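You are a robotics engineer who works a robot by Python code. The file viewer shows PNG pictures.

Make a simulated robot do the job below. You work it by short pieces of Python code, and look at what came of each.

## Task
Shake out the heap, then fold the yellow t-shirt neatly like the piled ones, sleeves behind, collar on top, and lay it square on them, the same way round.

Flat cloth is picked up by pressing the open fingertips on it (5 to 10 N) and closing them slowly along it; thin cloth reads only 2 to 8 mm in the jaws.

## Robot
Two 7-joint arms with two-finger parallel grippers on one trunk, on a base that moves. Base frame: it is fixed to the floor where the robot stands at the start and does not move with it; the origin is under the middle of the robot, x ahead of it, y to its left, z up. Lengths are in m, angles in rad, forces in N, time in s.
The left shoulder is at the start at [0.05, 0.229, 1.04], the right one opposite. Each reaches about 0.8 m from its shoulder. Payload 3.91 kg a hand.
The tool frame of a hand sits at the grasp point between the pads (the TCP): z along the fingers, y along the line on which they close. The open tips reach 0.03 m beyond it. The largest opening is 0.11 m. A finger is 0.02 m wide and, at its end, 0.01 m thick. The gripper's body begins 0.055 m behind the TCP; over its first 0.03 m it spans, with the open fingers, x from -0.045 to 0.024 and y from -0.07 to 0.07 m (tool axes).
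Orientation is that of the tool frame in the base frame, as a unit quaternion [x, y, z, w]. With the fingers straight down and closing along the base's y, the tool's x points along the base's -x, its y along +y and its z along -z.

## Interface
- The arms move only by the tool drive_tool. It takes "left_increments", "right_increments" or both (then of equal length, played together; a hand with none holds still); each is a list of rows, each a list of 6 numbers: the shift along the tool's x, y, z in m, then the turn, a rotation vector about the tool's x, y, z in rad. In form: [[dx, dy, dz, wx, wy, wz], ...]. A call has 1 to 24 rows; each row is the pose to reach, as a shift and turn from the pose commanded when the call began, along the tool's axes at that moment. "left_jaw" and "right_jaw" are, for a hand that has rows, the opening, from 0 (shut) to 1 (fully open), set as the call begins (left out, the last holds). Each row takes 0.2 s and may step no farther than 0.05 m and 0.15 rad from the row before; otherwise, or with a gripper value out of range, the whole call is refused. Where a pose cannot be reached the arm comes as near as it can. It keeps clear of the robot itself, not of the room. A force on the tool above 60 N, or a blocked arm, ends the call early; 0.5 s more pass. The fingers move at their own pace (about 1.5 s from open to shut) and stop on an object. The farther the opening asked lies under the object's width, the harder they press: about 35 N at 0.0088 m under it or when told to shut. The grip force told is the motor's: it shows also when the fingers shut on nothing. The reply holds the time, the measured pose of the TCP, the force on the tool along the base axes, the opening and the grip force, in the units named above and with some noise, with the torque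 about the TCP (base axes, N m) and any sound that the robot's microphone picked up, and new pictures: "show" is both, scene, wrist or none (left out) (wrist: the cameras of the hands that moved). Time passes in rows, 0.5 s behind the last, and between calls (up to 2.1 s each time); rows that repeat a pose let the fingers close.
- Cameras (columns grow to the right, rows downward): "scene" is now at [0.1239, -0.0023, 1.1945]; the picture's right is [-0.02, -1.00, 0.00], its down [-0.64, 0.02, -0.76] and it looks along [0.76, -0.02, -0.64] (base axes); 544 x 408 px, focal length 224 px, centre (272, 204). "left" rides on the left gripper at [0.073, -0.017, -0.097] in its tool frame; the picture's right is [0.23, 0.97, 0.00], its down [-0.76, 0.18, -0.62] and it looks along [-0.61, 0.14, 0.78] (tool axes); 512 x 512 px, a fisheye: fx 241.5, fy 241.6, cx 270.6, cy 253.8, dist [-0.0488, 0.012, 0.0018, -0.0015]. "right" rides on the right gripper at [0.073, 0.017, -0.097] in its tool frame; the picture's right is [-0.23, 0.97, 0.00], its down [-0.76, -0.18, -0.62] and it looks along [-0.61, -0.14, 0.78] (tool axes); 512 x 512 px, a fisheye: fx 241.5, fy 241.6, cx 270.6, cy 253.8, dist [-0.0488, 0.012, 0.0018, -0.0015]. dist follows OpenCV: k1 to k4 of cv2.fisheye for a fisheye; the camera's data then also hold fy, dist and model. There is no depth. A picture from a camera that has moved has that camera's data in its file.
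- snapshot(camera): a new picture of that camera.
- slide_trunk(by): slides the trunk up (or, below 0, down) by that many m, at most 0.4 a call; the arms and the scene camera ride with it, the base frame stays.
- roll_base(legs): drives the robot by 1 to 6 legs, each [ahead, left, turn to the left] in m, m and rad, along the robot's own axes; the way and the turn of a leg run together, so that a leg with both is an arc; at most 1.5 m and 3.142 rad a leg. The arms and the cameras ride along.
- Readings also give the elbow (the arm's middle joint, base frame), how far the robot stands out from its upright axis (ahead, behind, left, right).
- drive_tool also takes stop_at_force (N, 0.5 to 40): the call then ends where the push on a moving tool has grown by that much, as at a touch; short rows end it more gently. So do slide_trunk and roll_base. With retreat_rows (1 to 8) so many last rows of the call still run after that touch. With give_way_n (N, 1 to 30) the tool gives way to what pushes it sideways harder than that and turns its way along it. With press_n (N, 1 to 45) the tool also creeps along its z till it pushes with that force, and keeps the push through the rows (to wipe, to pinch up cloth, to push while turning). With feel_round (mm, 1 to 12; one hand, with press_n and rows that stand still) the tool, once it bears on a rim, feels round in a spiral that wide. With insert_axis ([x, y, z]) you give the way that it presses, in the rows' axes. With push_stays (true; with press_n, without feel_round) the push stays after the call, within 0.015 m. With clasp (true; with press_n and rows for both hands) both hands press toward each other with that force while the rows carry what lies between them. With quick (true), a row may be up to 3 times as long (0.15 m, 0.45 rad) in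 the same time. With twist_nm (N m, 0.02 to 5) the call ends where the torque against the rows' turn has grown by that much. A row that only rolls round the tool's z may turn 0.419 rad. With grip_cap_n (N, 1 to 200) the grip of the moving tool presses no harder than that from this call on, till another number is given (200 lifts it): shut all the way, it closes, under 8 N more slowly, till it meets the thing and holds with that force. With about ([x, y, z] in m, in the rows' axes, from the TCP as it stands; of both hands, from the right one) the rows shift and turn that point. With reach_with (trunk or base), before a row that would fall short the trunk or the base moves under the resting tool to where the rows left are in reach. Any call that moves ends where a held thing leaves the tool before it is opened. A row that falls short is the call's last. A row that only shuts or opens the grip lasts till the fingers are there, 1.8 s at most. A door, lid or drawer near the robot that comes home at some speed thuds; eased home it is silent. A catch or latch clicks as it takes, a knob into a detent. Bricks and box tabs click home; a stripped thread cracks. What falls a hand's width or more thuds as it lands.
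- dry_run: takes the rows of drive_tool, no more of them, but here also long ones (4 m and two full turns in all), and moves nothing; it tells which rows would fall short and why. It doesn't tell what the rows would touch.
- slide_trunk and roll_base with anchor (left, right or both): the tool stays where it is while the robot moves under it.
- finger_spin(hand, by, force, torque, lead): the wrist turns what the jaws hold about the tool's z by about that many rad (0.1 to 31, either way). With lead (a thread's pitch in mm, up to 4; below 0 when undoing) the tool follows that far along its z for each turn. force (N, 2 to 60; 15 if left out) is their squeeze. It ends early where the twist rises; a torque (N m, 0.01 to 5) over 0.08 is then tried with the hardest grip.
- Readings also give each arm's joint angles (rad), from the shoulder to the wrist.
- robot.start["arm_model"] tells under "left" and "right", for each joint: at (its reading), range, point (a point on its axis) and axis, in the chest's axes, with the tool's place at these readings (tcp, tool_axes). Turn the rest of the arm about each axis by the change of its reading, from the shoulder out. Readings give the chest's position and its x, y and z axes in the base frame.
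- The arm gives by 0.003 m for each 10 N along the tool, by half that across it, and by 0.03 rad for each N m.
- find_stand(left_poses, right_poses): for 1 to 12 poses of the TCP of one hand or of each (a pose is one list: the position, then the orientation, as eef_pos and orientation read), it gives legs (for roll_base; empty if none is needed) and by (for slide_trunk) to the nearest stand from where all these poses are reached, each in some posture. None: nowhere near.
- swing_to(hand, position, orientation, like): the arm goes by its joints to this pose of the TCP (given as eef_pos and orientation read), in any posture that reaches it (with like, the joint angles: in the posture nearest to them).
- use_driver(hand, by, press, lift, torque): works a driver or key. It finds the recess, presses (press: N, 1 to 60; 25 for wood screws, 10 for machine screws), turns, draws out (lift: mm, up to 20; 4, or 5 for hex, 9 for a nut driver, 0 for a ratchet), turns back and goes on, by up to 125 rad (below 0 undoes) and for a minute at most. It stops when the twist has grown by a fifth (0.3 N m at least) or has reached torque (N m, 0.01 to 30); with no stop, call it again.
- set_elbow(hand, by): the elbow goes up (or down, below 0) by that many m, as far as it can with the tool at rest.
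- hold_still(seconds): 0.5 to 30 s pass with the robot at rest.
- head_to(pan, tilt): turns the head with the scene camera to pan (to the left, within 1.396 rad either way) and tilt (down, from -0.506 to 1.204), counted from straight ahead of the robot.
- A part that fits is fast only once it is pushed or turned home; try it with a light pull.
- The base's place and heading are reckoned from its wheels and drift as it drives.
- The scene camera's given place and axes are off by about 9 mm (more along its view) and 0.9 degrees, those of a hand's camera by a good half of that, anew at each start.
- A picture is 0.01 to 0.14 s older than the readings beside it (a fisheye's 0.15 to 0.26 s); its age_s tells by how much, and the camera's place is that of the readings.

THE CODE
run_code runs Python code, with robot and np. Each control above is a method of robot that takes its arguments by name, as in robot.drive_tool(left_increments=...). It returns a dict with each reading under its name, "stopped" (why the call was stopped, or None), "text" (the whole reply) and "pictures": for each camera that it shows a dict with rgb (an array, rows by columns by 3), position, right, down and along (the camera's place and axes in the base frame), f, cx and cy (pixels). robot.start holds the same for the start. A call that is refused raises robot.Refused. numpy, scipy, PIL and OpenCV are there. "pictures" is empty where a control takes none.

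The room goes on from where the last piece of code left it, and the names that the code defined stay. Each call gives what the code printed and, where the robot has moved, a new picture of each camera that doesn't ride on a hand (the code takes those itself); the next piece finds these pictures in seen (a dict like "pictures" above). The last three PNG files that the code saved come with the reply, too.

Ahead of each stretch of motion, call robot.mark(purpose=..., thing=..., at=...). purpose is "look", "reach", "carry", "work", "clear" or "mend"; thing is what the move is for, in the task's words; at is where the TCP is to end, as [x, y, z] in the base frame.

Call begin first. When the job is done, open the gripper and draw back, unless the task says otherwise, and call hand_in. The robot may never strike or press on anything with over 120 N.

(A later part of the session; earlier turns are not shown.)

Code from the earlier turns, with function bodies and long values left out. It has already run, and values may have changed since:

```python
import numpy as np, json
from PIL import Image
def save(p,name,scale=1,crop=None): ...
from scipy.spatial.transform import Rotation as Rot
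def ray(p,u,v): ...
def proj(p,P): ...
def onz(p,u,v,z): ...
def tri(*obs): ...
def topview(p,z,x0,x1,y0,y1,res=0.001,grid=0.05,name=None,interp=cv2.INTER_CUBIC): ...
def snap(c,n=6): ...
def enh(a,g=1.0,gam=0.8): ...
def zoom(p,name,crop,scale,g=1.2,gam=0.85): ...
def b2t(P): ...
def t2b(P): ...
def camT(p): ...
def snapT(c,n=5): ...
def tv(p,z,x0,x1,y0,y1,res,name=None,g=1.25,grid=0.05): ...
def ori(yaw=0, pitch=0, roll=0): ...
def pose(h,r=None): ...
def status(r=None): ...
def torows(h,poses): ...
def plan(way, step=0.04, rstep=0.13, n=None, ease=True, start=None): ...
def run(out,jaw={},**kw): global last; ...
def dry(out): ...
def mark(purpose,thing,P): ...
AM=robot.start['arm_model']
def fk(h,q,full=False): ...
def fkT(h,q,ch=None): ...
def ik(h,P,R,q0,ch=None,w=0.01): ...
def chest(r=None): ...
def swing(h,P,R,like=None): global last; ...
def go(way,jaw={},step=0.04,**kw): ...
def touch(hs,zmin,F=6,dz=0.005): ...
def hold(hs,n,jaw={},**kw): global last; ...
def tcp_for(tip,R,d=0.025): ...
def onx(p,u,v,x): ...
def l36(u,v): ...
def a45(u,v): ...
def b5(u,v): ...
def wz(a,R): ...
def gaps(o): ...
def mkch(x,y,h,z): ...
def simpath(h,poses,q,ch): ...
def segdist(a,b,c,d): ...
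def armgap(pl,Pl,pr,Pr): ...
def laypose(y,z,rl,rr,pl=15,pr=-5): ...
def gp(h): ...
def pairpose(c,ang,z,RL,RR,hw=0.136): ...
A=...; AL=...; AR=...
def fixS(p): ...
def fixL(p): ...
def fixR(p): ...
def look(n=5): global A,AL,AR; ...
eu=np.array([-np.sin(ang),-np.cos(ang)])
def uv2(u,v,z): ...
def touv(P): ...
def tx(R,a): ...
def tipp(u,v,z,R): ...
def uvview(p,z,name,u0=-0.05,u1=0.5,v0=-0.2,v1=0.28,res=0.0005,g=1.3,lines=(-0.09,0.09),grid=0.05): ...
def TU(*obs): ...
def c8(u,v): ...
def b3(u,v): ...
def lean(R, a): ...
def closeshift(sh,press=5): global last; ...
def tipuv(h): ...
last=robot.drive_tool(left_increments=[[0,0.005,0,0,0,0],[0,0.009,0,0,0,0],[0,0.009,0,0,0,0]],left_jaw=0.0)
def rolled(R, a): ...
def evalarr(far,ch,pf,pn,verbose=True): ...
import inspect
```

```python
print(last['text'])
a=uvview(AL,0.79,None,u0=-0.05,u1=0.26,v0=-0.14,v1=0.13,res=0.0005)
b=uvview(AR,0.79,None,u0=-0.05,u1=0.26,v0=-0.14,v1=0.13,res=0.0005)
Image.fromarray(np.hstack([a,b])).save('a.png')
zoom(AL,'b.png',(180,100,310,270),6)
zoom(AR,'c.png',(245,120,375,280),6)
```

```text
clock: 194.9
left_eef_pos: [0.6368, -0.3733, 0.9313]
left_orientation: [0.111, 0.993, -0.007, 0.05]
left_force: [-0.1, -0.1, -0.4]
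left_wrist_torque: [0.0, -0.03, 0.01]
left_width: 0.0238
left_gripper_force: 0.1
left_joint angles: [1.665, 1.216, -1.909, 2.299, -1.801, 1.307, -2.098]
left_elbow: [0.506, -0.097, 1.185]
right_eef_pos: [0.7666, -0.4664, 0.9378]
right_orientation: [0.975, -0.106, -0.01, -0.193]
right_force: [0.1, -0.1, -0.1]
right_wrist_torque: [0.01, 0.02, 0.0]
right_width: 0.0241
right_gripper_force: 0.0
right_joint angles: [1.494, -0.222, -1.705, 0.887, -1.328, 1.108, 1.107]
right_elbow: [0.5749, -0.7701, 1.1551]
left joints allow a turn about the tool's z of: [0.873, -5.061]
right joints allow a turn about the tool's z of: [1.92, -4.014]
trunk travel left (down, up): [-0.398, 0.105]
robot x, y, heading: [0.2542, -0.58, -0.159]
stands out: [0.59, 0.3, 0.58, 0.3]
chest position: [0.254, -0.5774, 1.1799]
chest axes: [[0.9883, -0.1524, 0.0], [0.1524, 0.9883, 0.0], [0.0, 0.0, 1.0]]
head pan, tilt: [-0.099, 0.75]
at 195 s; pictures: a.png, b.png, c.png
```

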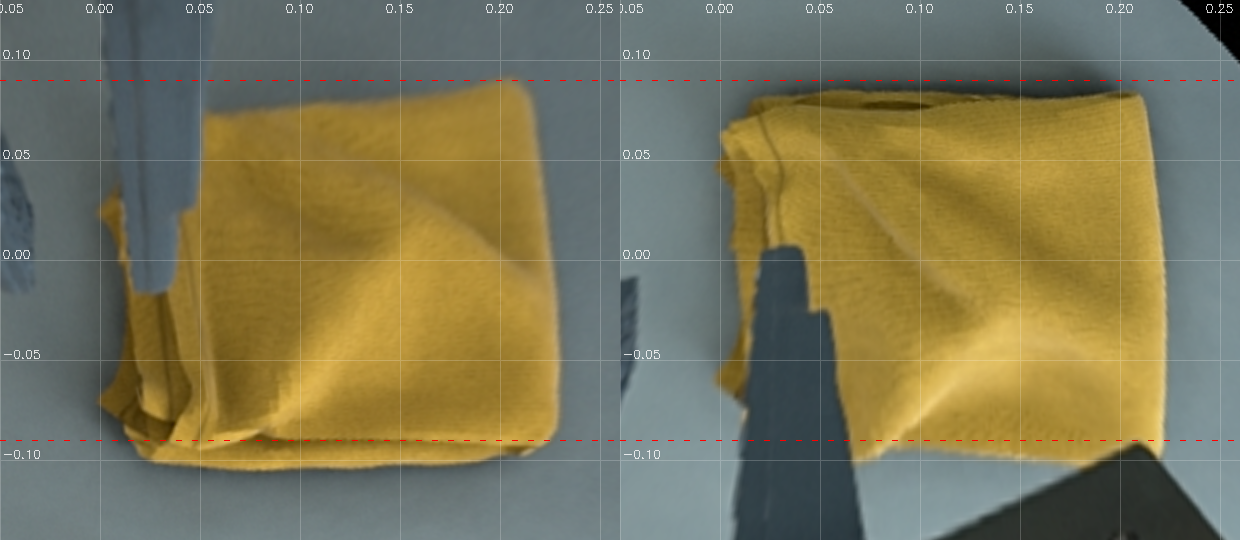

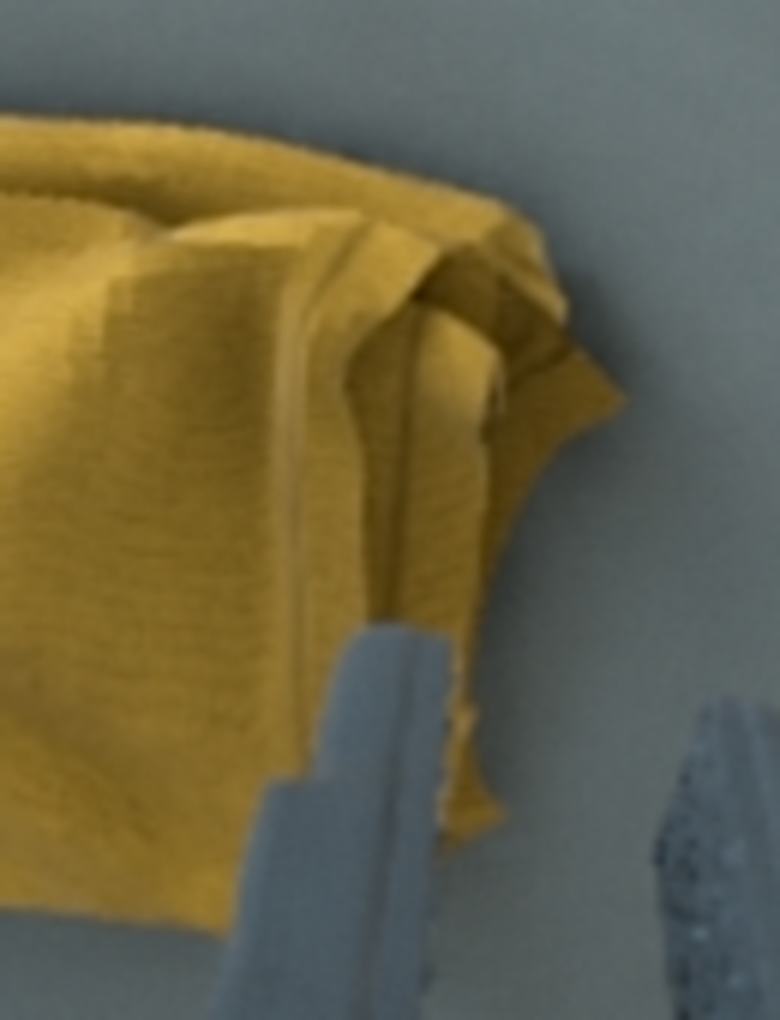

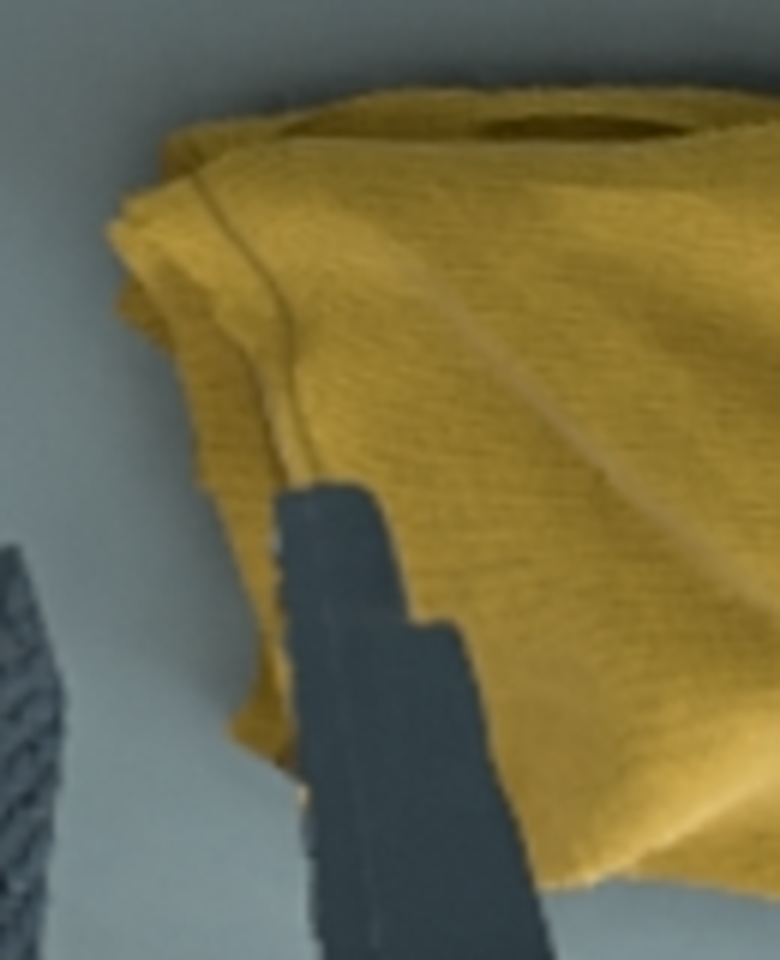

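```python
def evalA(ch,pf,pn,rl,rr):
    seq=[(0.295,0.165,0.045,0.78),(0.33,0.20,0.0,1.00),(0.523,0.393,0.365,1.05),(0.523,0.393,0.36,1.01),(0.523,0.393,0.27,0.96),(0.523,0.393,0.19,0.855),(0.523,0.393,0.12,0.86)]
    res={}
    for h in('left','right'):
        ps=[]
        for i,(xf,xn,y,z) in enumerate(seq):
            R=ori(180,pf[i],rl[i]) if h=='left' else ori(0,pn[i],rr[i])
            ps.append((tcp_for((xf if h=='left' else xn,y,z),R,0.03),R))
        q0=np.array([1.6,0.6,-1.9,1.8,-1.6,1.0,(1.0 if h=='left' else -2.0)])
        res[h]=(ps,simpath(h,ps,q0,ch))
    for i in range(len(seq)):
        a=res['left'][1][i];b=res['right'][1][i]
        print(a[0].round(2),round(a[1],3),b[0].round(2),round(b[1],3),round(armgap(a[2],res['left'][0][i][0],b[2],res['right'][0][i][0]),3))
print(np.array(AM['left']['range']).T, np.array(AM['right']['range']).T)
for y in (0.14,0.10):
  for z in (1.18,1.13):
    print(y,z)
    evalA(mkch(-0.165,y,-1,z),[12,15,25,25,25,25,25],[15,18,28,28,28,28,28],[0,0,0,0,0,0,0],[0,0,25,25,20,15,15])
```

```text
[[-1.15192 -0.40143 -2.56563  0.03491 -2.86234 -2.00713 -3.00197]
 [ 2.96706  2.56563  2.56563  2.51327  2.86234  2.00713  3.00197]] [[-1.15192 -0.40143 -2.56563  0.03491 -2.86234 -2.00713 -3.00197]
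 [ 2.96706  2.56563  2.56563  2.51327  2.86234  2.00713  3.00197]]
0.14 1.18
[ 1.41 -0.11 -2.    1.25 -1.83  1.11  1.52] 0.001 [ 1.32  0.52 -2.04  2.16 -2.37  1.29 -1.29] 0.001 0.129
[ 1.76 -0.18 -1.71  1.16 -1.59  1.43  1.36] 0.0 [ 1.77  0.79 -1.65  2.36 -1.75  1.51 -1.57] 0.001 0.127
[ 1.77  0.53 -1.72  1.07 -1.63  1.25  0.58] 0.001 [ 1.67 -0.24 -1.55  1.   -1.79  1.05 -1.96] 0.002 0.12
[ 1.71  0.53 -1.74  1.09 -1.67  1.18  0.62] 0.0 [ 1.6  -0.22 -1.6   1.03 -1.84  0.99 -1.92] 0.0 0.12
[ 1.63  0.34 -1.77  1.03 -1.73  1.12  0.79] 0.0 [ 1.57  0.03 -1.69  1.33 -1.94  0.99 -1.81] 0.0 0.12
[ 1.44  0.06 -1.82  0.74 -1.8   0.98  0.84] 0.0 [ 1.43  0.18 -1.82  1.42 -2.13  0.9  -1.73] 0.0 0.12
[ 1.4  -0.22 -1.79  0.37 -1.76  1.    0.74] 0.002 [ 1.46  0.39 -1.84  1.57 -2.13  0.87 -1.79] 0.0 0.119
0.14 1.13
[ 1.52 -0.08 -1.96  1.34 -1.76  1.17  1.53] 0.001 [ 1.46  0.53 -2.    2.26 -2.23  1.33 -1.28] 0.001 0.129
[ 1.85 -0.19 -1.67  1.12 -1.52  1.49  1.32] 0.0 [ 1.88  0.79 -1.58  2.33 -1.58  1.56 -1.61] 0.001 0.127
[ 1.85  0.5  -1.7   1.   -1.59  1.33  0.53] 0.0 [ 1.78 -0.25 -1.53  0.95 -1.68  1.09 -2.  ] 0.002 0.12
[ 1.79  0.52 -1.72  1.06 -1.62  1.26  0.58] 0.0 [ 1.71 -0.22 -1.58  1.01 -1.73  1.03 -1.96] 0.0 0.12
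[ 1.71  0.34 -1.75  1.03 -1.68  1.2   0.76] 0.0 [ 1.68  0.03 -1.68  1.34 -1.83  1.03 -1.83] 0.0 0.12
[ 1.53  0.1  -1.81  0.83 -1.77  1.06  0.86] 0.0 [ 1.55  0.2  -1.82  1.48 -2.02  0.95 -1.74] 0.0 0.12
[ 1.5  -0.15 -1.78  0.53 -1.74  1.09  0.8 ] 0.001 [ 1.58  0.41 -1.84  1.63 -2.01  0.91 -1.8 ] 0.0 0.12
0.1 1.18
[ 1.42  0.02 -2.    1.39 -1.88  1.11  1.54] 0.001 [ 1.33  0.37 -2.02  2.08 -2.32  1.31 -1.23] 0.001 0.129
[ 1.76 -0.05 -1.71  1.32 -1.6   1.42  1.39] 0.0 [ 1.75  0.63 -1.63  2.31 -1.75  1.54 -1.47] 0.0 0.127
[ 1.76  0.6  -1.7   1.06 -1.62  1.24  0.5 ] 0.001 [ 1.68 -0.38 -1.57  0.8  -1.75  1.01 -2.01] 0.02 0.12
[ 1.7   0.61 -1.72  1.09 -1.66  1.17  0.54] 0.0 [ 1.61 -0.38 -1.61  0.81 -1.78  0.97 -1.99] 0.0 0.12
[ 1.63  0.43 -1.76  1.07 -1.73  1.11  0.73] 0.0 [ 1.58 -0.1  -1.72  1.19 -1.9   0.97 -1.81] 0.0 0.12
[ 1.44  0.18 -1.81  0.85 -1.82  0.97  0.84] 0.0 [ 1.45  0.05 -1.86  1.31 -2.09  0.89 -1.71] 0.0 0.12
[ 1.43 -0.04 -1.8   0.64 -1.8   1.    0.83] 0.0 [ 1.49  0.26 -1.88  1.5  -2.1   0.86 -1.72] 0.0 0.12
0.1 1.13
[ 1.53  0.04 -1.96  1.48 -1.8   1.16  1.55] 0.0 [ 1.46  0.38 -1.99  2.18 -2.19  1.35 -1.21] 0.001 0.129
[ 1.86 -0.05 -1.67  1.29 -1.52  1.48  1.35] 0.0 [ 1.86  0.63 -1.56  2.27 -1.58  1.58 -1.52] 0.0 0.127
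[ 1.84  0.57 -1.69  1.   -1.58  1.33  0.45] 0.001 [ 1.79 -0.38 -1.56  0.78 -1.63  1.04 -2.04] 0.035 0.12
[ 1.79  0.59 -1.71  1.05 -1.61  1.26  0.5 ] 0.0 [ 1.71 -0.38 -1.59  0.79 -1.69  1.02 -2.02] 0.005 0.12
[ 1.71  0.43 -1.74  1.07 -1.68  1.19  0.7 ] 0.0 [ 1.69 -0.1  -1.69  1.19 -1.79  1.02 -1.84] 0.001 0.12
[ 1.54  0.21 -1.8   0.93 -1.78  1.05  0.84] 0.0 [ 1.56  0.07 -1.85  1.38 -1.99  0.94 -1.72] 0.0 0.12
[ 1.52  0.   -1.79  0.73 -1.77  1.08  0.85] 0.0 [ 1.6   0.28 -1.87  1.56 -2.    0.91 -1.74] 0.0 0.12
at 195 s; pictures: none, as the robot has not moved
```

```python
mark('reach','yellow t-shirt',(0.185,0.37,0.93))
last=robot.roll_base(legs=[[0.022,0.305,0.0]])
status(); print(chest())
look()
zoom(A,'a.png',(0,0,544,408),2)
zoom(AL,'b.png',(0,0,512,512),2)
zoom(AR,'c.png',(0,0,512,512),2)
```

```text
t 198.2 stopped None chest z 1.18
  left [0.1859 0.3605 0.9311] z [ 0.1  -0.01 -0.99] y [ 0.09  1.   -0.  ] F [-0.3 -0.  -0.1] w 0.0238 g 0.1 elb [0.02 0.62 1.19] q [1.665, 1.216, -1.909, 2.299, -1.801, 1.307, -2.1]
  right [0.3275 0.2843 0.9376] z [-0.03  0.38 -0.93] y [-0.09 -0.92 -0.37] F [ 0.1 -0.4  0.5] w 0.0241 g 0.0 elb [ 0.18 -0.04  1.15] q [1.494, -0.222, -1.705, 0.885, -1.328, 1.108, 1.105]
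(array([-0.16698337,  0.10821022,  1.18      ]), array([[ 9.99739957e-01,  2.33572078e-02, -7.21720709e-05],
       [-2.33572078e-02,  9.99739957e-01, -2.11639297e-04],
       [ 1.00000000e-04,  2.00000000e-04,  1.00000000e+00]]))
at 198 s; pictures: scene, a.png, b.png, c.png
```

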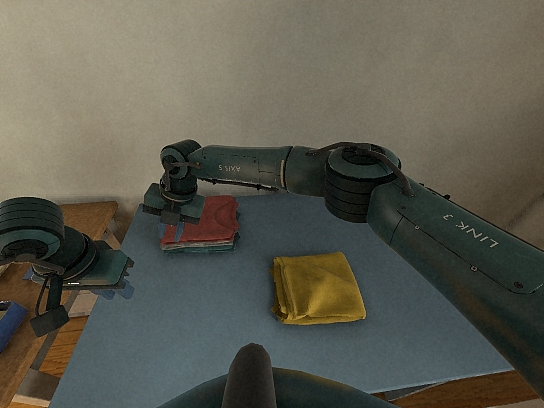

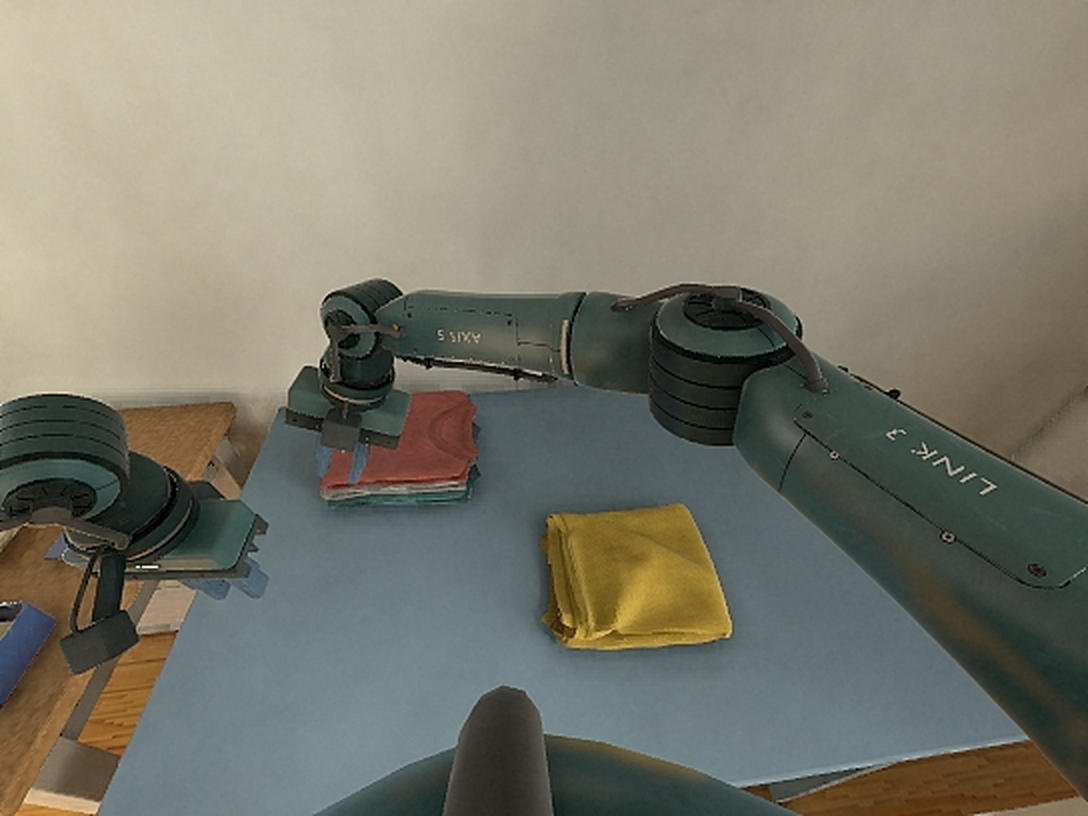

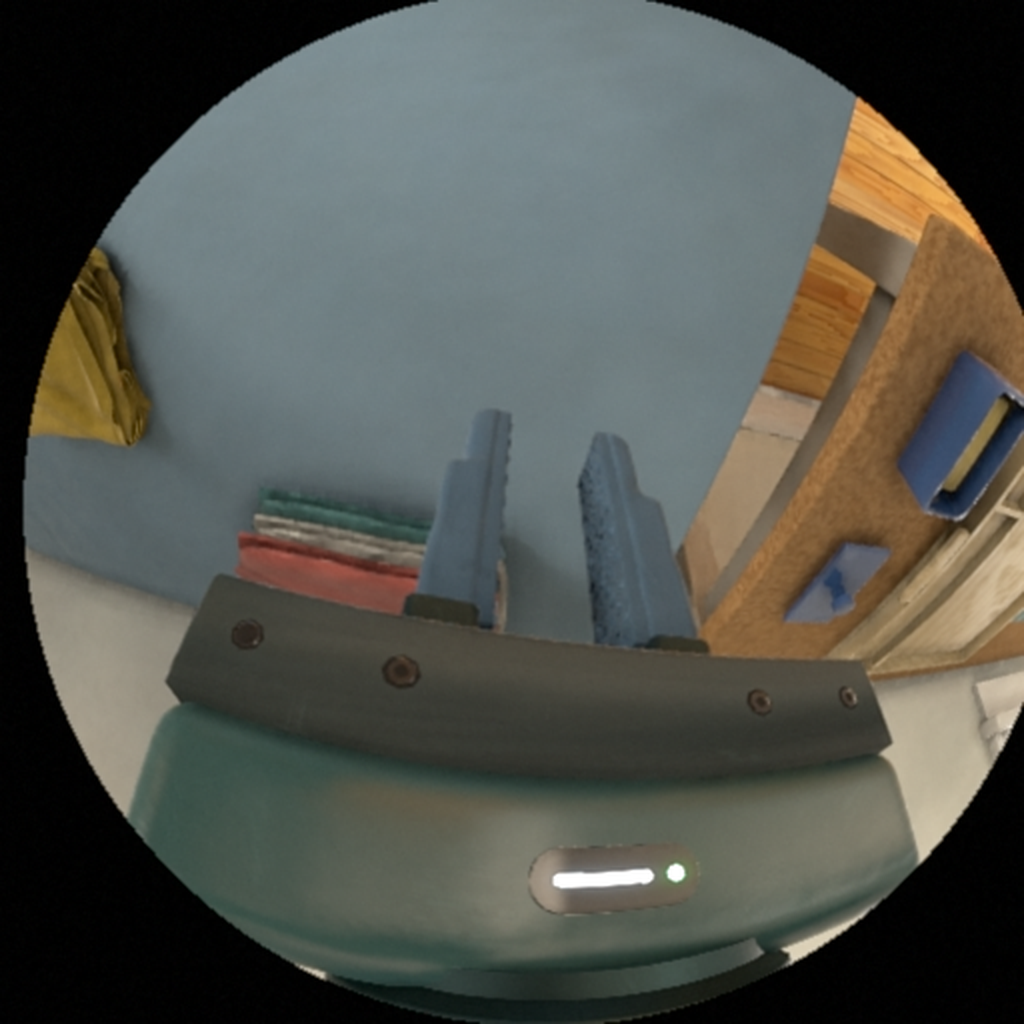

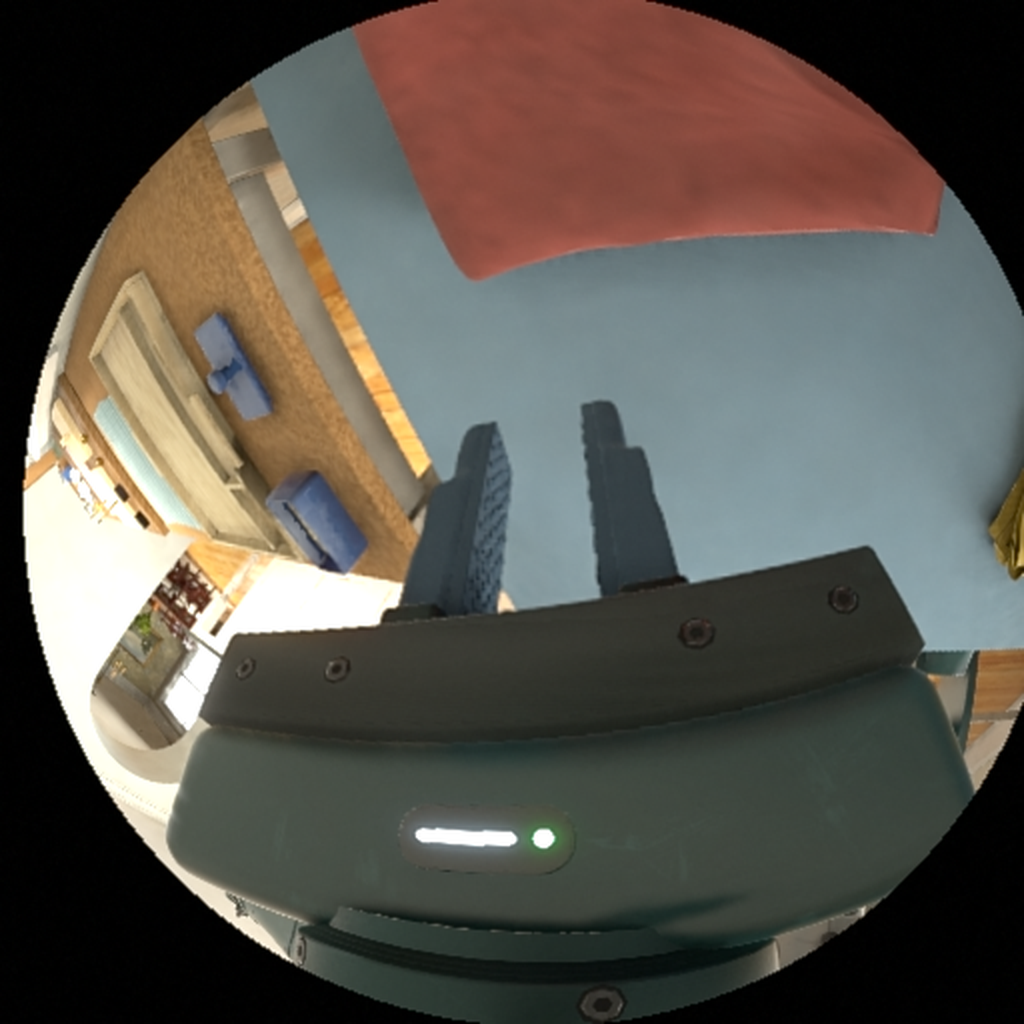

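```python
A_b,AL_b,AR_b=A,AL,AR
RF=wz(-5.5,ori(180,8,-5)); RN=wz(-5.5,ori(0,16,-5))
way={'left':[((0.22,0.37,0.95),ori(55,6,0)),((0.26,0.34,0.95),ori(115,8,0)),((0.285,0.22,0.93),ori(168,8,0)),tipp(0.018,0.055,0.85,RF)],
     'right':[((0.25,0.13,0.95),ori(-130,5,10)),((0.17,0.04,0.94),ori(-70,10,0)),((0.135,0.04,0.91),ori(-15,16,-3)),tipp(0.022,-0.075,0.85,RN)]}
o=plan(way,step=0.04); d=dry(o)
ch=chest()
sl=simpath('left',o['left'],np.array(last['left_joint angles']),ch); sr=simpath('right',o['right'],np.array(last['right_joint angles']),ch)
for i in range(0,len(sl),2):
    cl=o['left'][i][0]+o['left'][i][1]@np.array([0.073,-0.017,-0.097]); cr=o['right'][i][0]+o['right'][i][1]@np.array([0.073,0.017,-0.097])
    print(i,round(sl[i][1],3),round(sr[i][1],3),round(armgap(sl[i][2],o['left'][i][0],sr[i][2],o['right'][i][0]),3),round(np.linalg.norm(cl-cr),3))
a=uvview(A,0.79,'a.png',u0=-0.05,u1=0.26,v0=-0.14,v1=0.13,res=0.0005)
tv(AR,0.835,0.3,0.6,0.08,0.44,0.0005,'b.png');
```

```text
dry(30 rows): right hand would fall short: row 23, 24 (row 23: joint 5, 7 at its end (1 is at the shoulder); short by 0.005 m and 1.344 rad; another posture of the arm reaches the last pose; with reach_with the robot looks for a place from which the rows are in reach)
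0 0.0 0.0 0.162 0.32
2 0.0 0.0 0.174 0.295
4 0.0 0.0 0.196 0.262
6 0.0 0.0 0.22 0.222
8 0.0 0.0 0.244 0.183
10 0.0 0.0 0.268 0.157
12 0.0 0.0 0.292 0.156
14 0.0 0.0 0.309 0.181
16 0.0 0.0 0.314 0.218
18 0.0 0.0 0.306 0.255
20 0.0 0.0 0.289 0.291
22 0.0 0.0 0.265 0.32
24 0.0 0.0 0.234 0.336
26 0.0 0.0 0.186 0.315
28 0.0 0.0 0.138 0.294
at 198 s; pictures: scene, a.png, b.png
```

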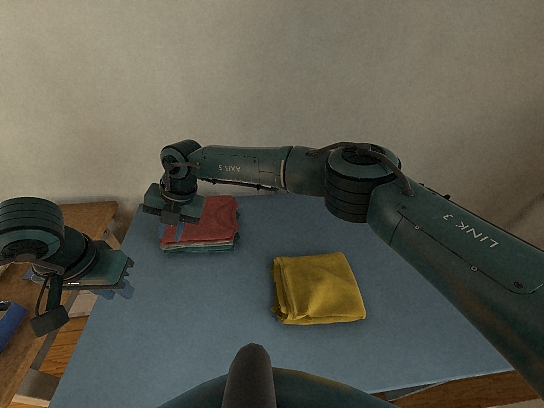

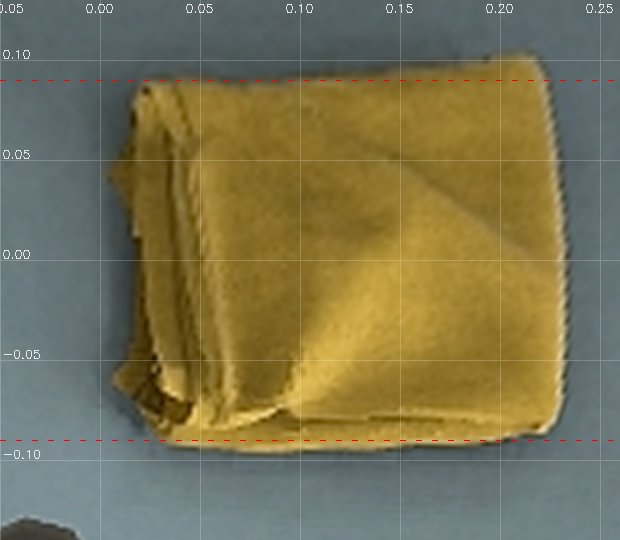

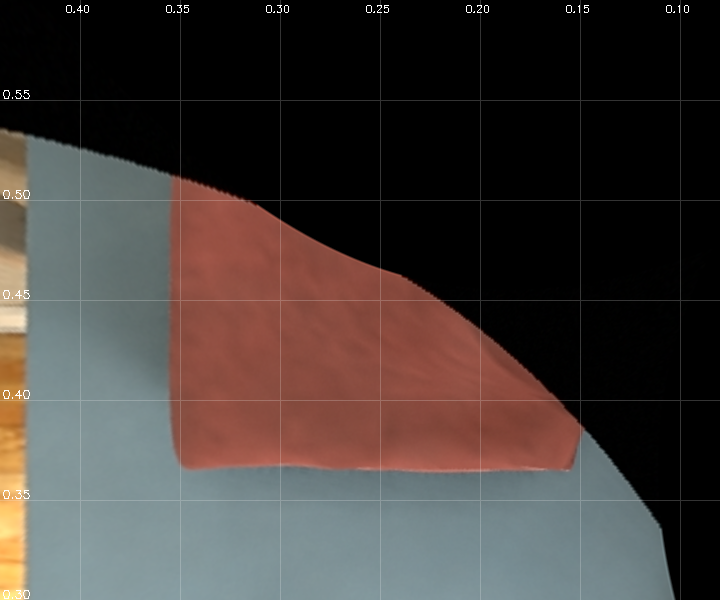

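```python
def torows(h,poses):
    P0,Rr=pose(h); out=[]; prev=np.zeros(3)
    for P,R in poses:
        v=Rot.from_matrix(Rr.T@R).as_rotvec(); n=np.linalg.norm(v)
        if n>1e-6:
            v2=v*(1-2*np.pi/n)
            if np.linalg.norm(v2-prev)<np.linalg.norm(v-prev): v=v2
        prev=v; out.append(list(map(float,np.r_[Rr.T@(P-P0),v])))
    return out
way['left'][-1]=tipp(0.024,0.055,0.85,RF); way['right'][-1]=tipp(0.028,-0.075,0.85,RN)
o=plan(way,step=0.04); d=dry(o)
print(np.round(torows('right',o['right'])[-4:],2))
```

```text
dry(30 rows): every row is in reach
[[-0.17  0.25 -0.05 -0.55 -0.64 -2.97]
 [-0.16  0.25 -0.04 -0.54 -0.68 -3.  ]
 [-0.16  0.25 -0.03 -0.54 -0.72 -3.02]
 [-0.15  0.25 -0.03 -0.53 -0.73 -3.04]]
at 198 s; pictures: scene
```

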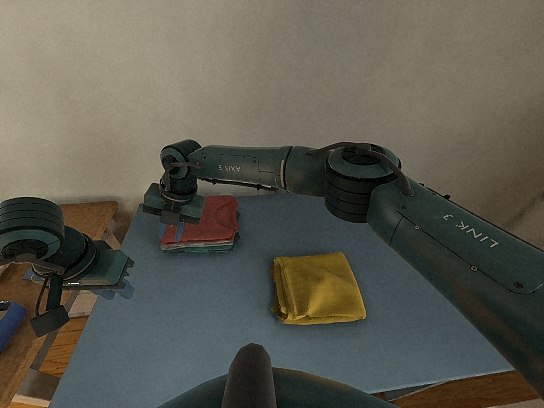

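```python
mark('reach','yellow t-shirt',way['left'][-1][0])
run(o,jaw={'left':0.5,'right':0.5})
status(); look()
zoom(AL,'b.png',(0,0,512,512),2)
zoom(AR,'c.png',(0,0,512,512),2)
a=uvview(AL,0.79,None,u0=-0.05,u1=0.26,v0=-0.14,v1=0.13,res=0.0005)
b=uvview(AR,0.79,None,u0=-0.05,u1=0.26,v0=-0.14,v1=0.13,res=0.0005)
Image.fromarray(np.hstack([a,b])).save('a.png')
```

```text
t 205.2 stopped None chest z 1.1809
  left [0.2869 0.0452 0.8795] z [ 0.14 -0.1  -0.99] y [-0.11 -0.99  0.08] F [ 0.   0.  -0.3] w 0.0549 g 0.1 elb [0.19 0.35 1.12] q [1.384, 0.136, -1.703, 1.491, -1.866, 1.281, 1.326]
  right [0.1533 0.0538 0.8788] z [ 0.26 -0.11 -0.96] y [ 0.12  0.99 -0.08] F [-0.2 -0.1  0.3] w 0.0552 g 0.0 elb [ 0.18 -0.16  1.23] q [1.782, 0.152, -2.196, 2.164, -1.953, 1.182, -0.949]
  > left joints allow a turn about the tool's z of: [4.363, -1.745]
  > right joints allow a turn about the tool's z of: [4.538, -2.269]
at 205 s; pictures: scene, b.png, c.png, a.png
```

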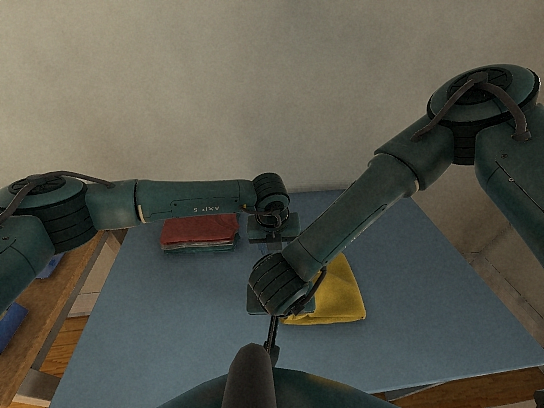

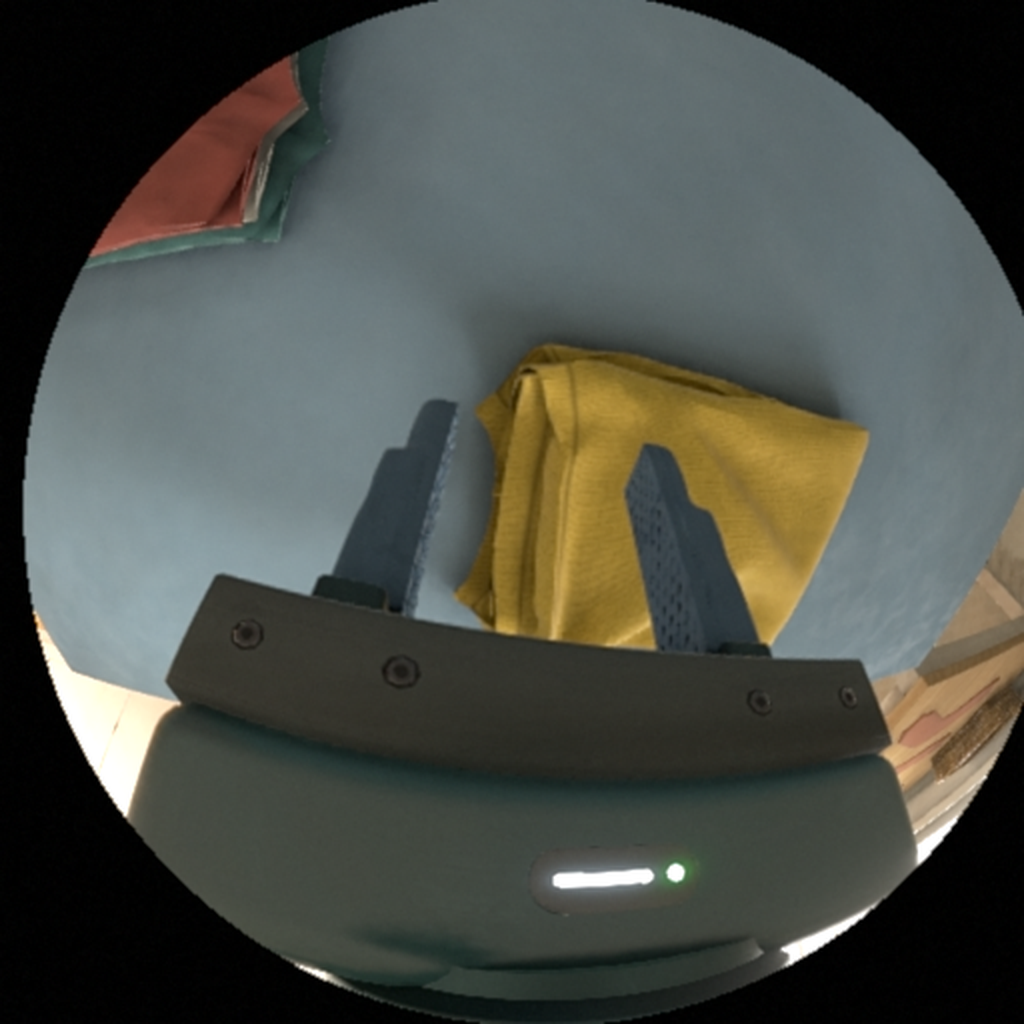

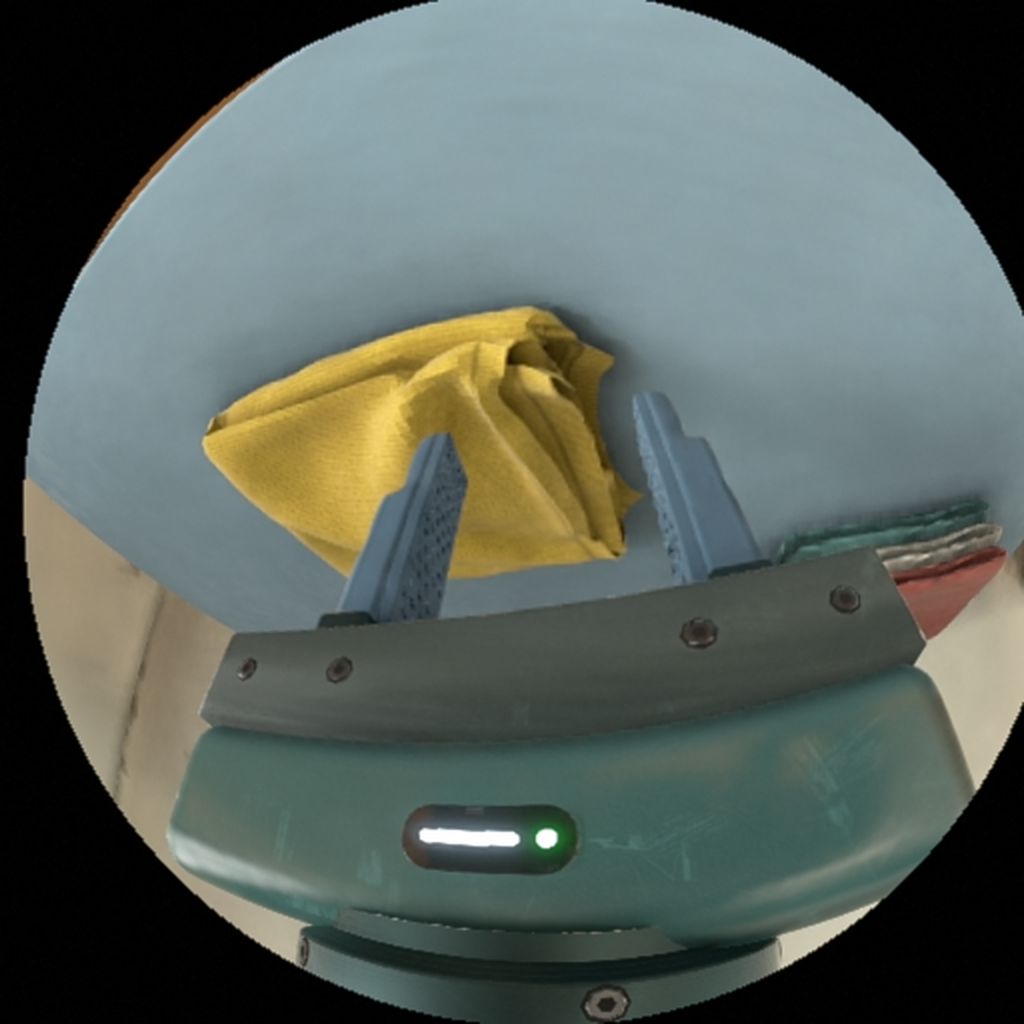

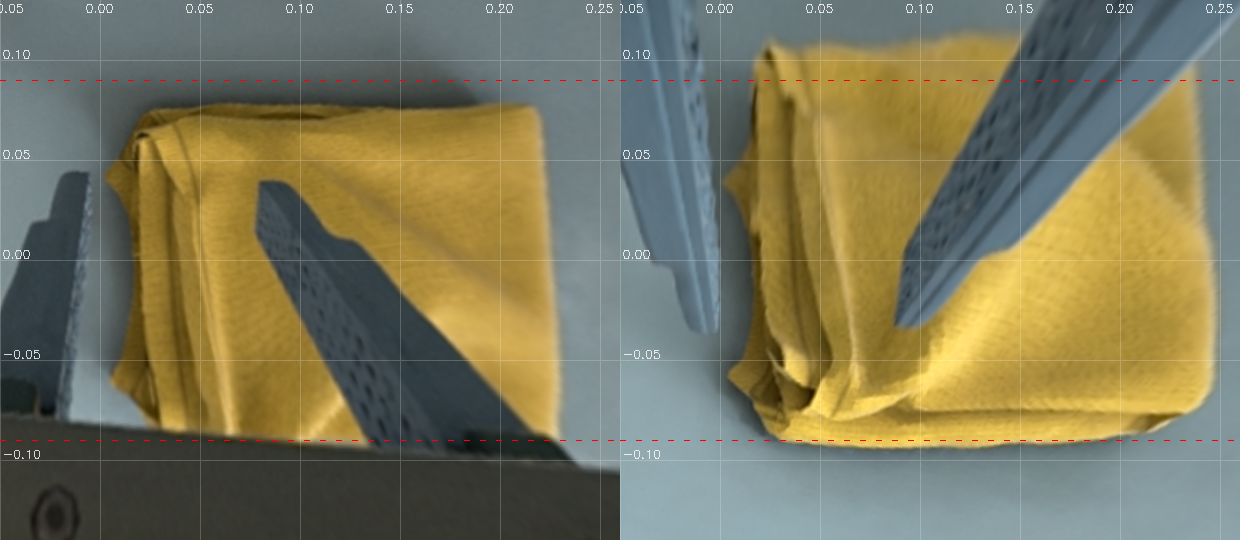

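```python
zoom(AL,'b.png',(215,160,335,330),6)
zoom(AR,'c.png',(195,140,335,295),6)
def fuv(P): return np.r_[touv(P),round(P[2],4)]
for n,l,r in [('collar tip far',(476/2,410/2),(641/2,496/2)),('collar tip near',(455/2,594/2),(613/2,358/2)),('far hem corner',(527/2,371/2),(624/2,553/2))]:
    X,e=tri((AL,*l),(AR,*r)); print(n,fuv(X),e)
```

```text
collar tip far [0.0023 0.0415 0.7896] [0.0006, 0.0006]
collar tip near [ 0.0047 -0.0585  0.7912] [0.0011, 0.0011]
far hem corner [0.017  0.0669 0.8106] [0.0011, 0.0011]
at 205 s; pictures: b.png, c.png
```

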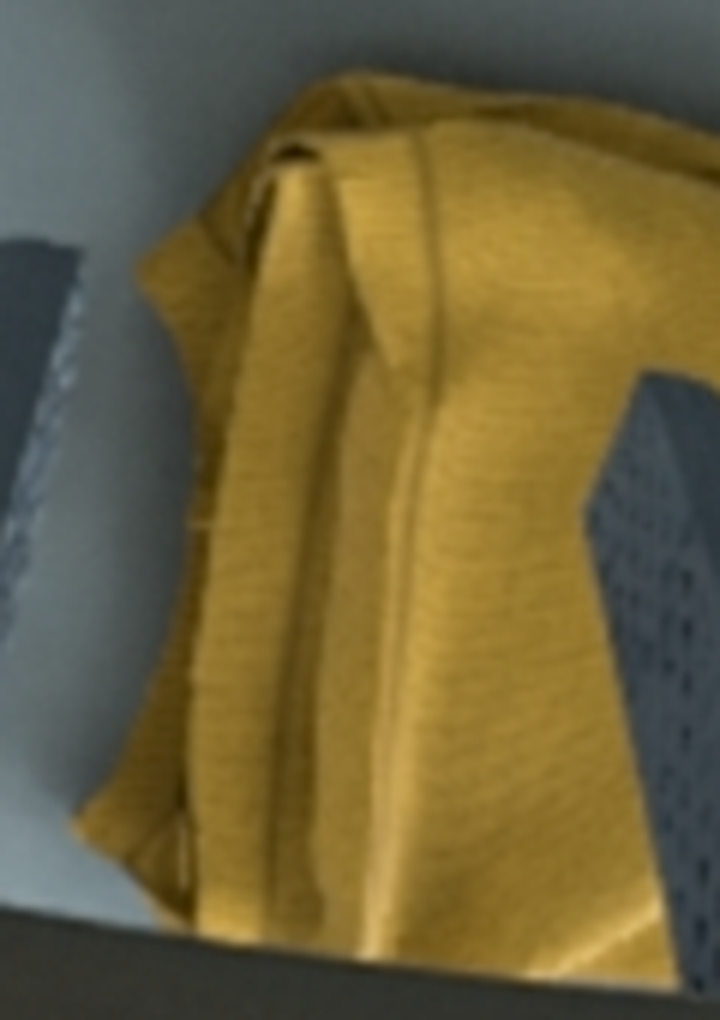

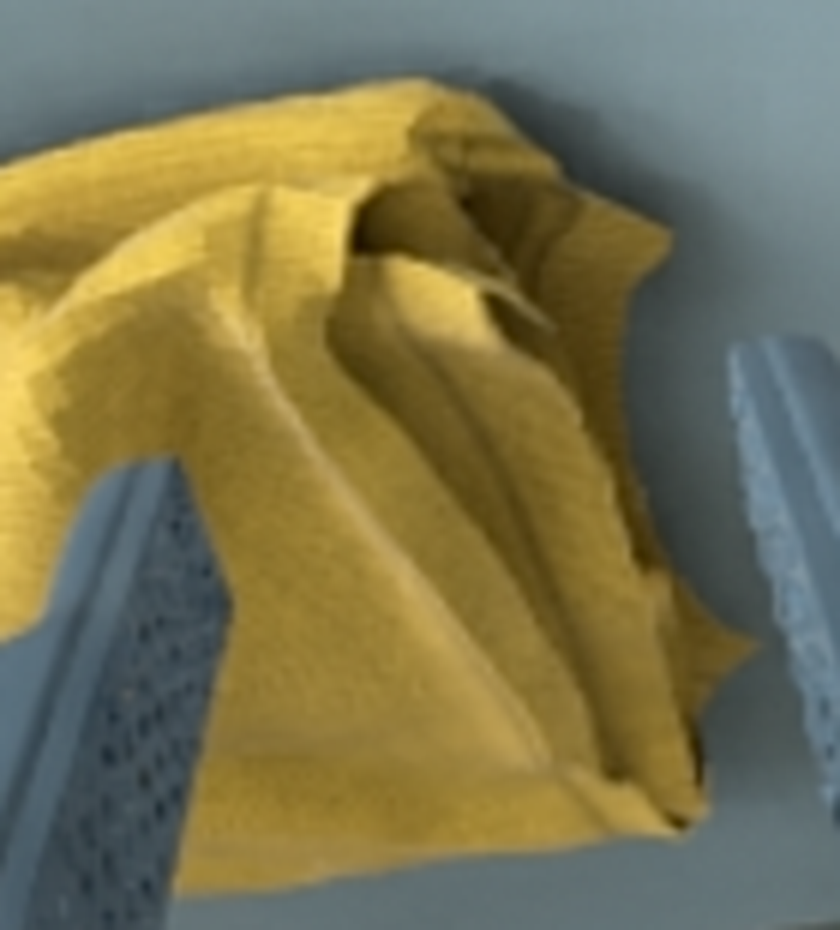

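```python
RF=wz(-5.5,ori(180,9,-6)); RN=wz(-5.5,ori(0,14,-6))
way={'left':[tipp(0.026,0.056,0.792,RF)],'right':[tipp(0.030,-0.072,0.795,RN)]}
o=plan(way,step=0.02); d=dry(o)
if 'every row' in d['text']:
    mark('reach','yellow t-shirt',way['left'][-1][0])
    run(o); status()
    hold(['left','right'],7,press_n=6); status()
    print(tipuv('left'),tipuv('right'),last['left_wrist_torque'],last['right_wrist_torque'])
    look()
    zoom(AL,'b.png',(130,100,410,340),4)
    zoom(AR,'c.png',(130,100,410,340),4)
```

```text
dry(3 rows): every row is in reach
t 206.3 stopped None chest z 1.1798
  left [0.2884 0.0434 0.8218] z [ 0.14 -0.13 -0.98] y [-0.11 -0.99  0.11] F [0.  0.  0.6] w 0.0549 g 0.1 elb [0.19 0.35 1.09] q [1.299, 0.115, -1.773, 1.408, -1.936, 1.155, 1.311]
  right [0.1577 0.0515 0.8237] z [ 0.23 -0.13 -0.97] y [ 0.12  0.99 -0.1 ] F [0.1 0.1 0.6] w 0.0552 g 0.1 elb [ 0.19 -0.15  1.2 ] q [1.67, 0.101, -2.288, 2.04, -2.012, 1.119, -0.969]
  > left joints allow a turn about the tool's z of: [4.363, -2.269]
  > right joints allow a turn about the tool's z of: [4.887, -2.269]
t 207.9 stopped None chest z 1.1799
  left [0.2892 0.0419 0.8111] z [ 0.14 -0.13 -0.98] y [-0.11 -0.99  0.11] F [-2.1  1.8  5.4] w 0.0549 g 0.0 elb [0.18 0.34 1.09] q [1.278, 0.103, -1.78, 1.375, -1.943, 1.136, 1.297]
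  right [0.1592 0.0507 0.817 ] z [ 0.23 -0.13 -0.96] y [ 0.12  0.99 -0.1 ] F [ 0.4 -1.4  5.2] w 0.0549 g 0.1 elb [ 0.19 -0.15  1.19] q [1.655, 0.099, -2.3, 2.025, -2.032, 1.11, -0.967]
  > left joints allow a turn about the tool's z of: [4.363, -2.269]
  > right joints allow a turn about the tool's z of: [4.887, -2.094]
(array([0.0275, 0.0573]), np.float64(0.7816)) (array([ 0.031 , -0.0702]), np.float64(0.7881)) [0.0, 0.1, 0.04] [0.01, -0.03, -0.05]
at 208 s; pictures: scene, b.png, c.png
```

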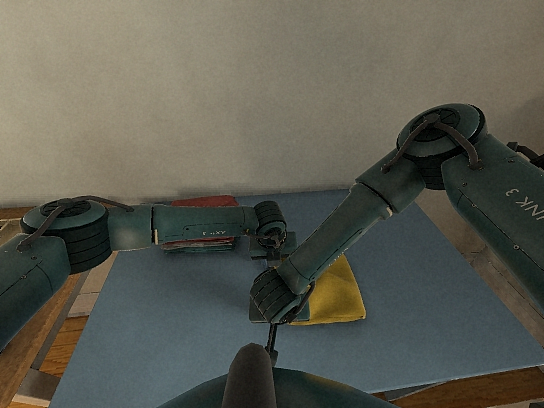

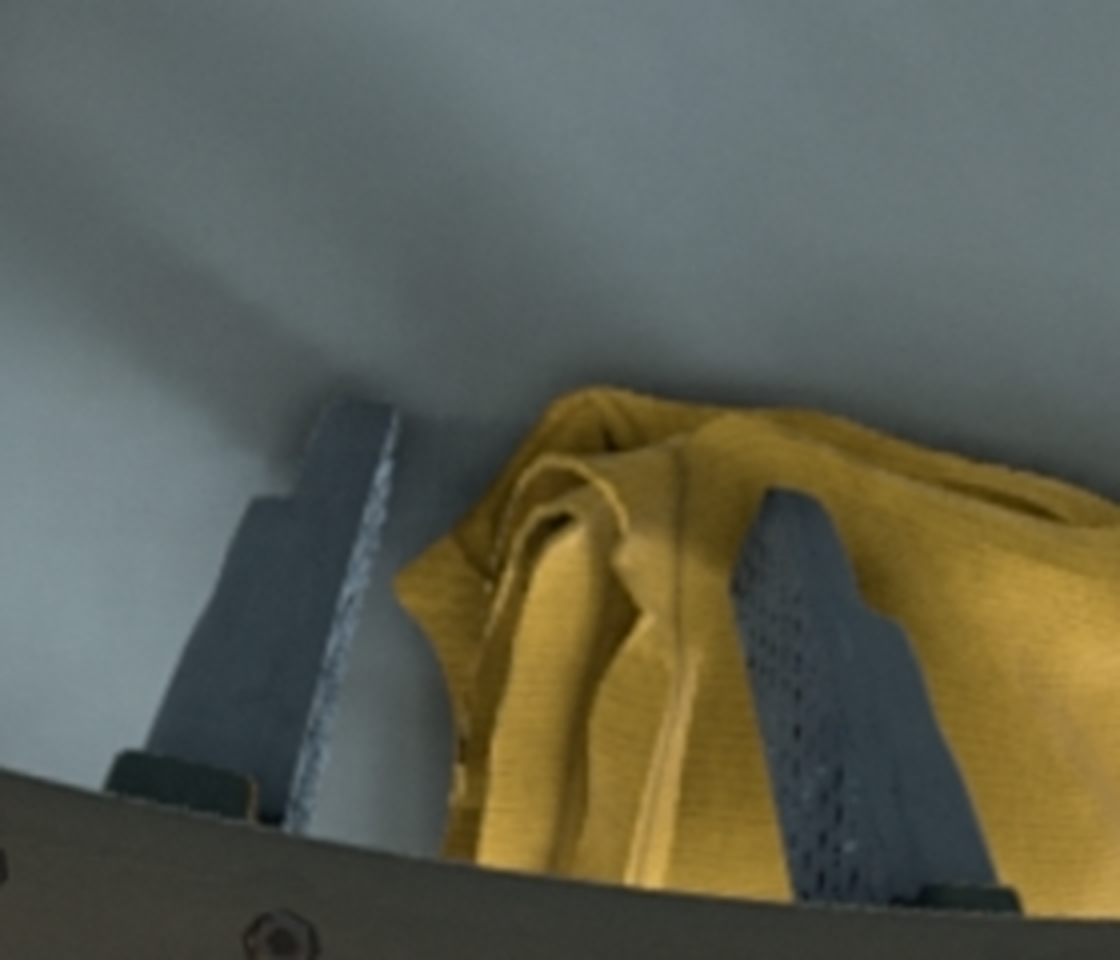

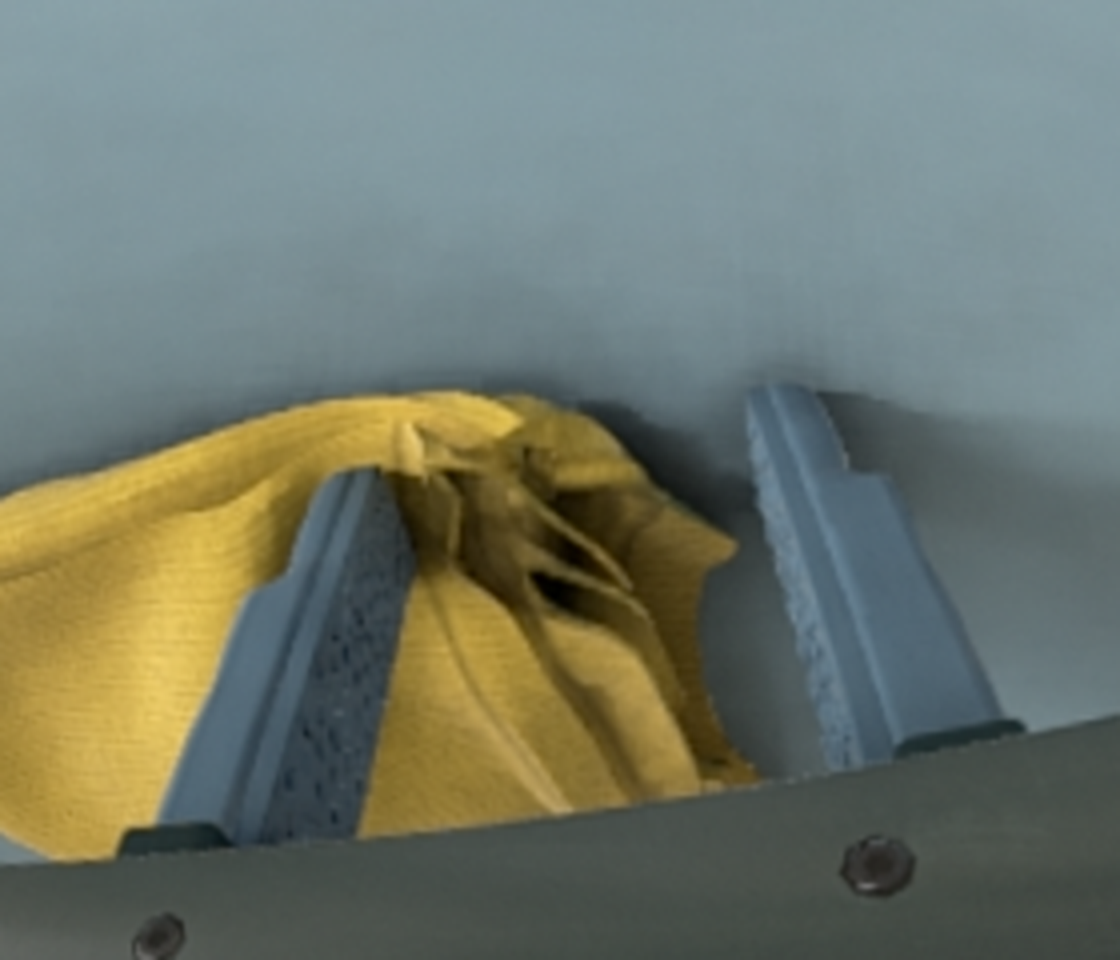

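```python
mark('work','yellow t-shirt',pose('left')[0]+np.r_[0.02*eu,0])
ks=(0.55,1,1,1,1)
last=robot.drive_tool(left_increments=[[0,0.020*k,0.0015*k,-0.08*k,0,0] for k in ks],right_increments=[[0,-0.019*k,0.0015*k,0.08*k,0,0] for k in ks],left_jaw=0.0,right_jaw=0.0,press_n=5)
status(); print(tipuv('left'),tipuv('right'))
look()
zoom(AL,'b.png',(130,100,410,340),4)
zoom(AR,'c.png',(130,100,410,340),4)
```

```text
t 209.6 stopped None chest z 1.18
  left [0.2871 0.0207 0.8134] z [ 0.14 -0.21 -0.97] y [-0.12 -0.97  0.19] F [-0.5 -0.5  7.1] w 0.0073 g 19.2 elb [0.18 0.34 1.08] q [1.255, 0.091, -1.752, 1.361, -1.946, 1.075, 1.286]
  right [0.1578 0.0311 0.8185] z [ 0.22 -0.21 -0.95] y [ 0.14  0.97 -0.18] F [-0.8 -1.6  7.2] w 0.007 g 25.2 elb [ 0.19 -0.14  1.2 ] q [1.669, 0.098, -2.32, 2.028, -1.976, 1.159, -0.988]
  > left joints allow a turn about the tool's z of: [4.363, -2.269]
  > right joints allow a turn about the tool's z of: [4.887, -2.094]
(array([0.0513, 0.0574]), np.float64(0.7843)) (array([ 0.0532, -0.0698]), np.float64(0.7899))
at 210 s; pictures: scene, b.png, c.png
```

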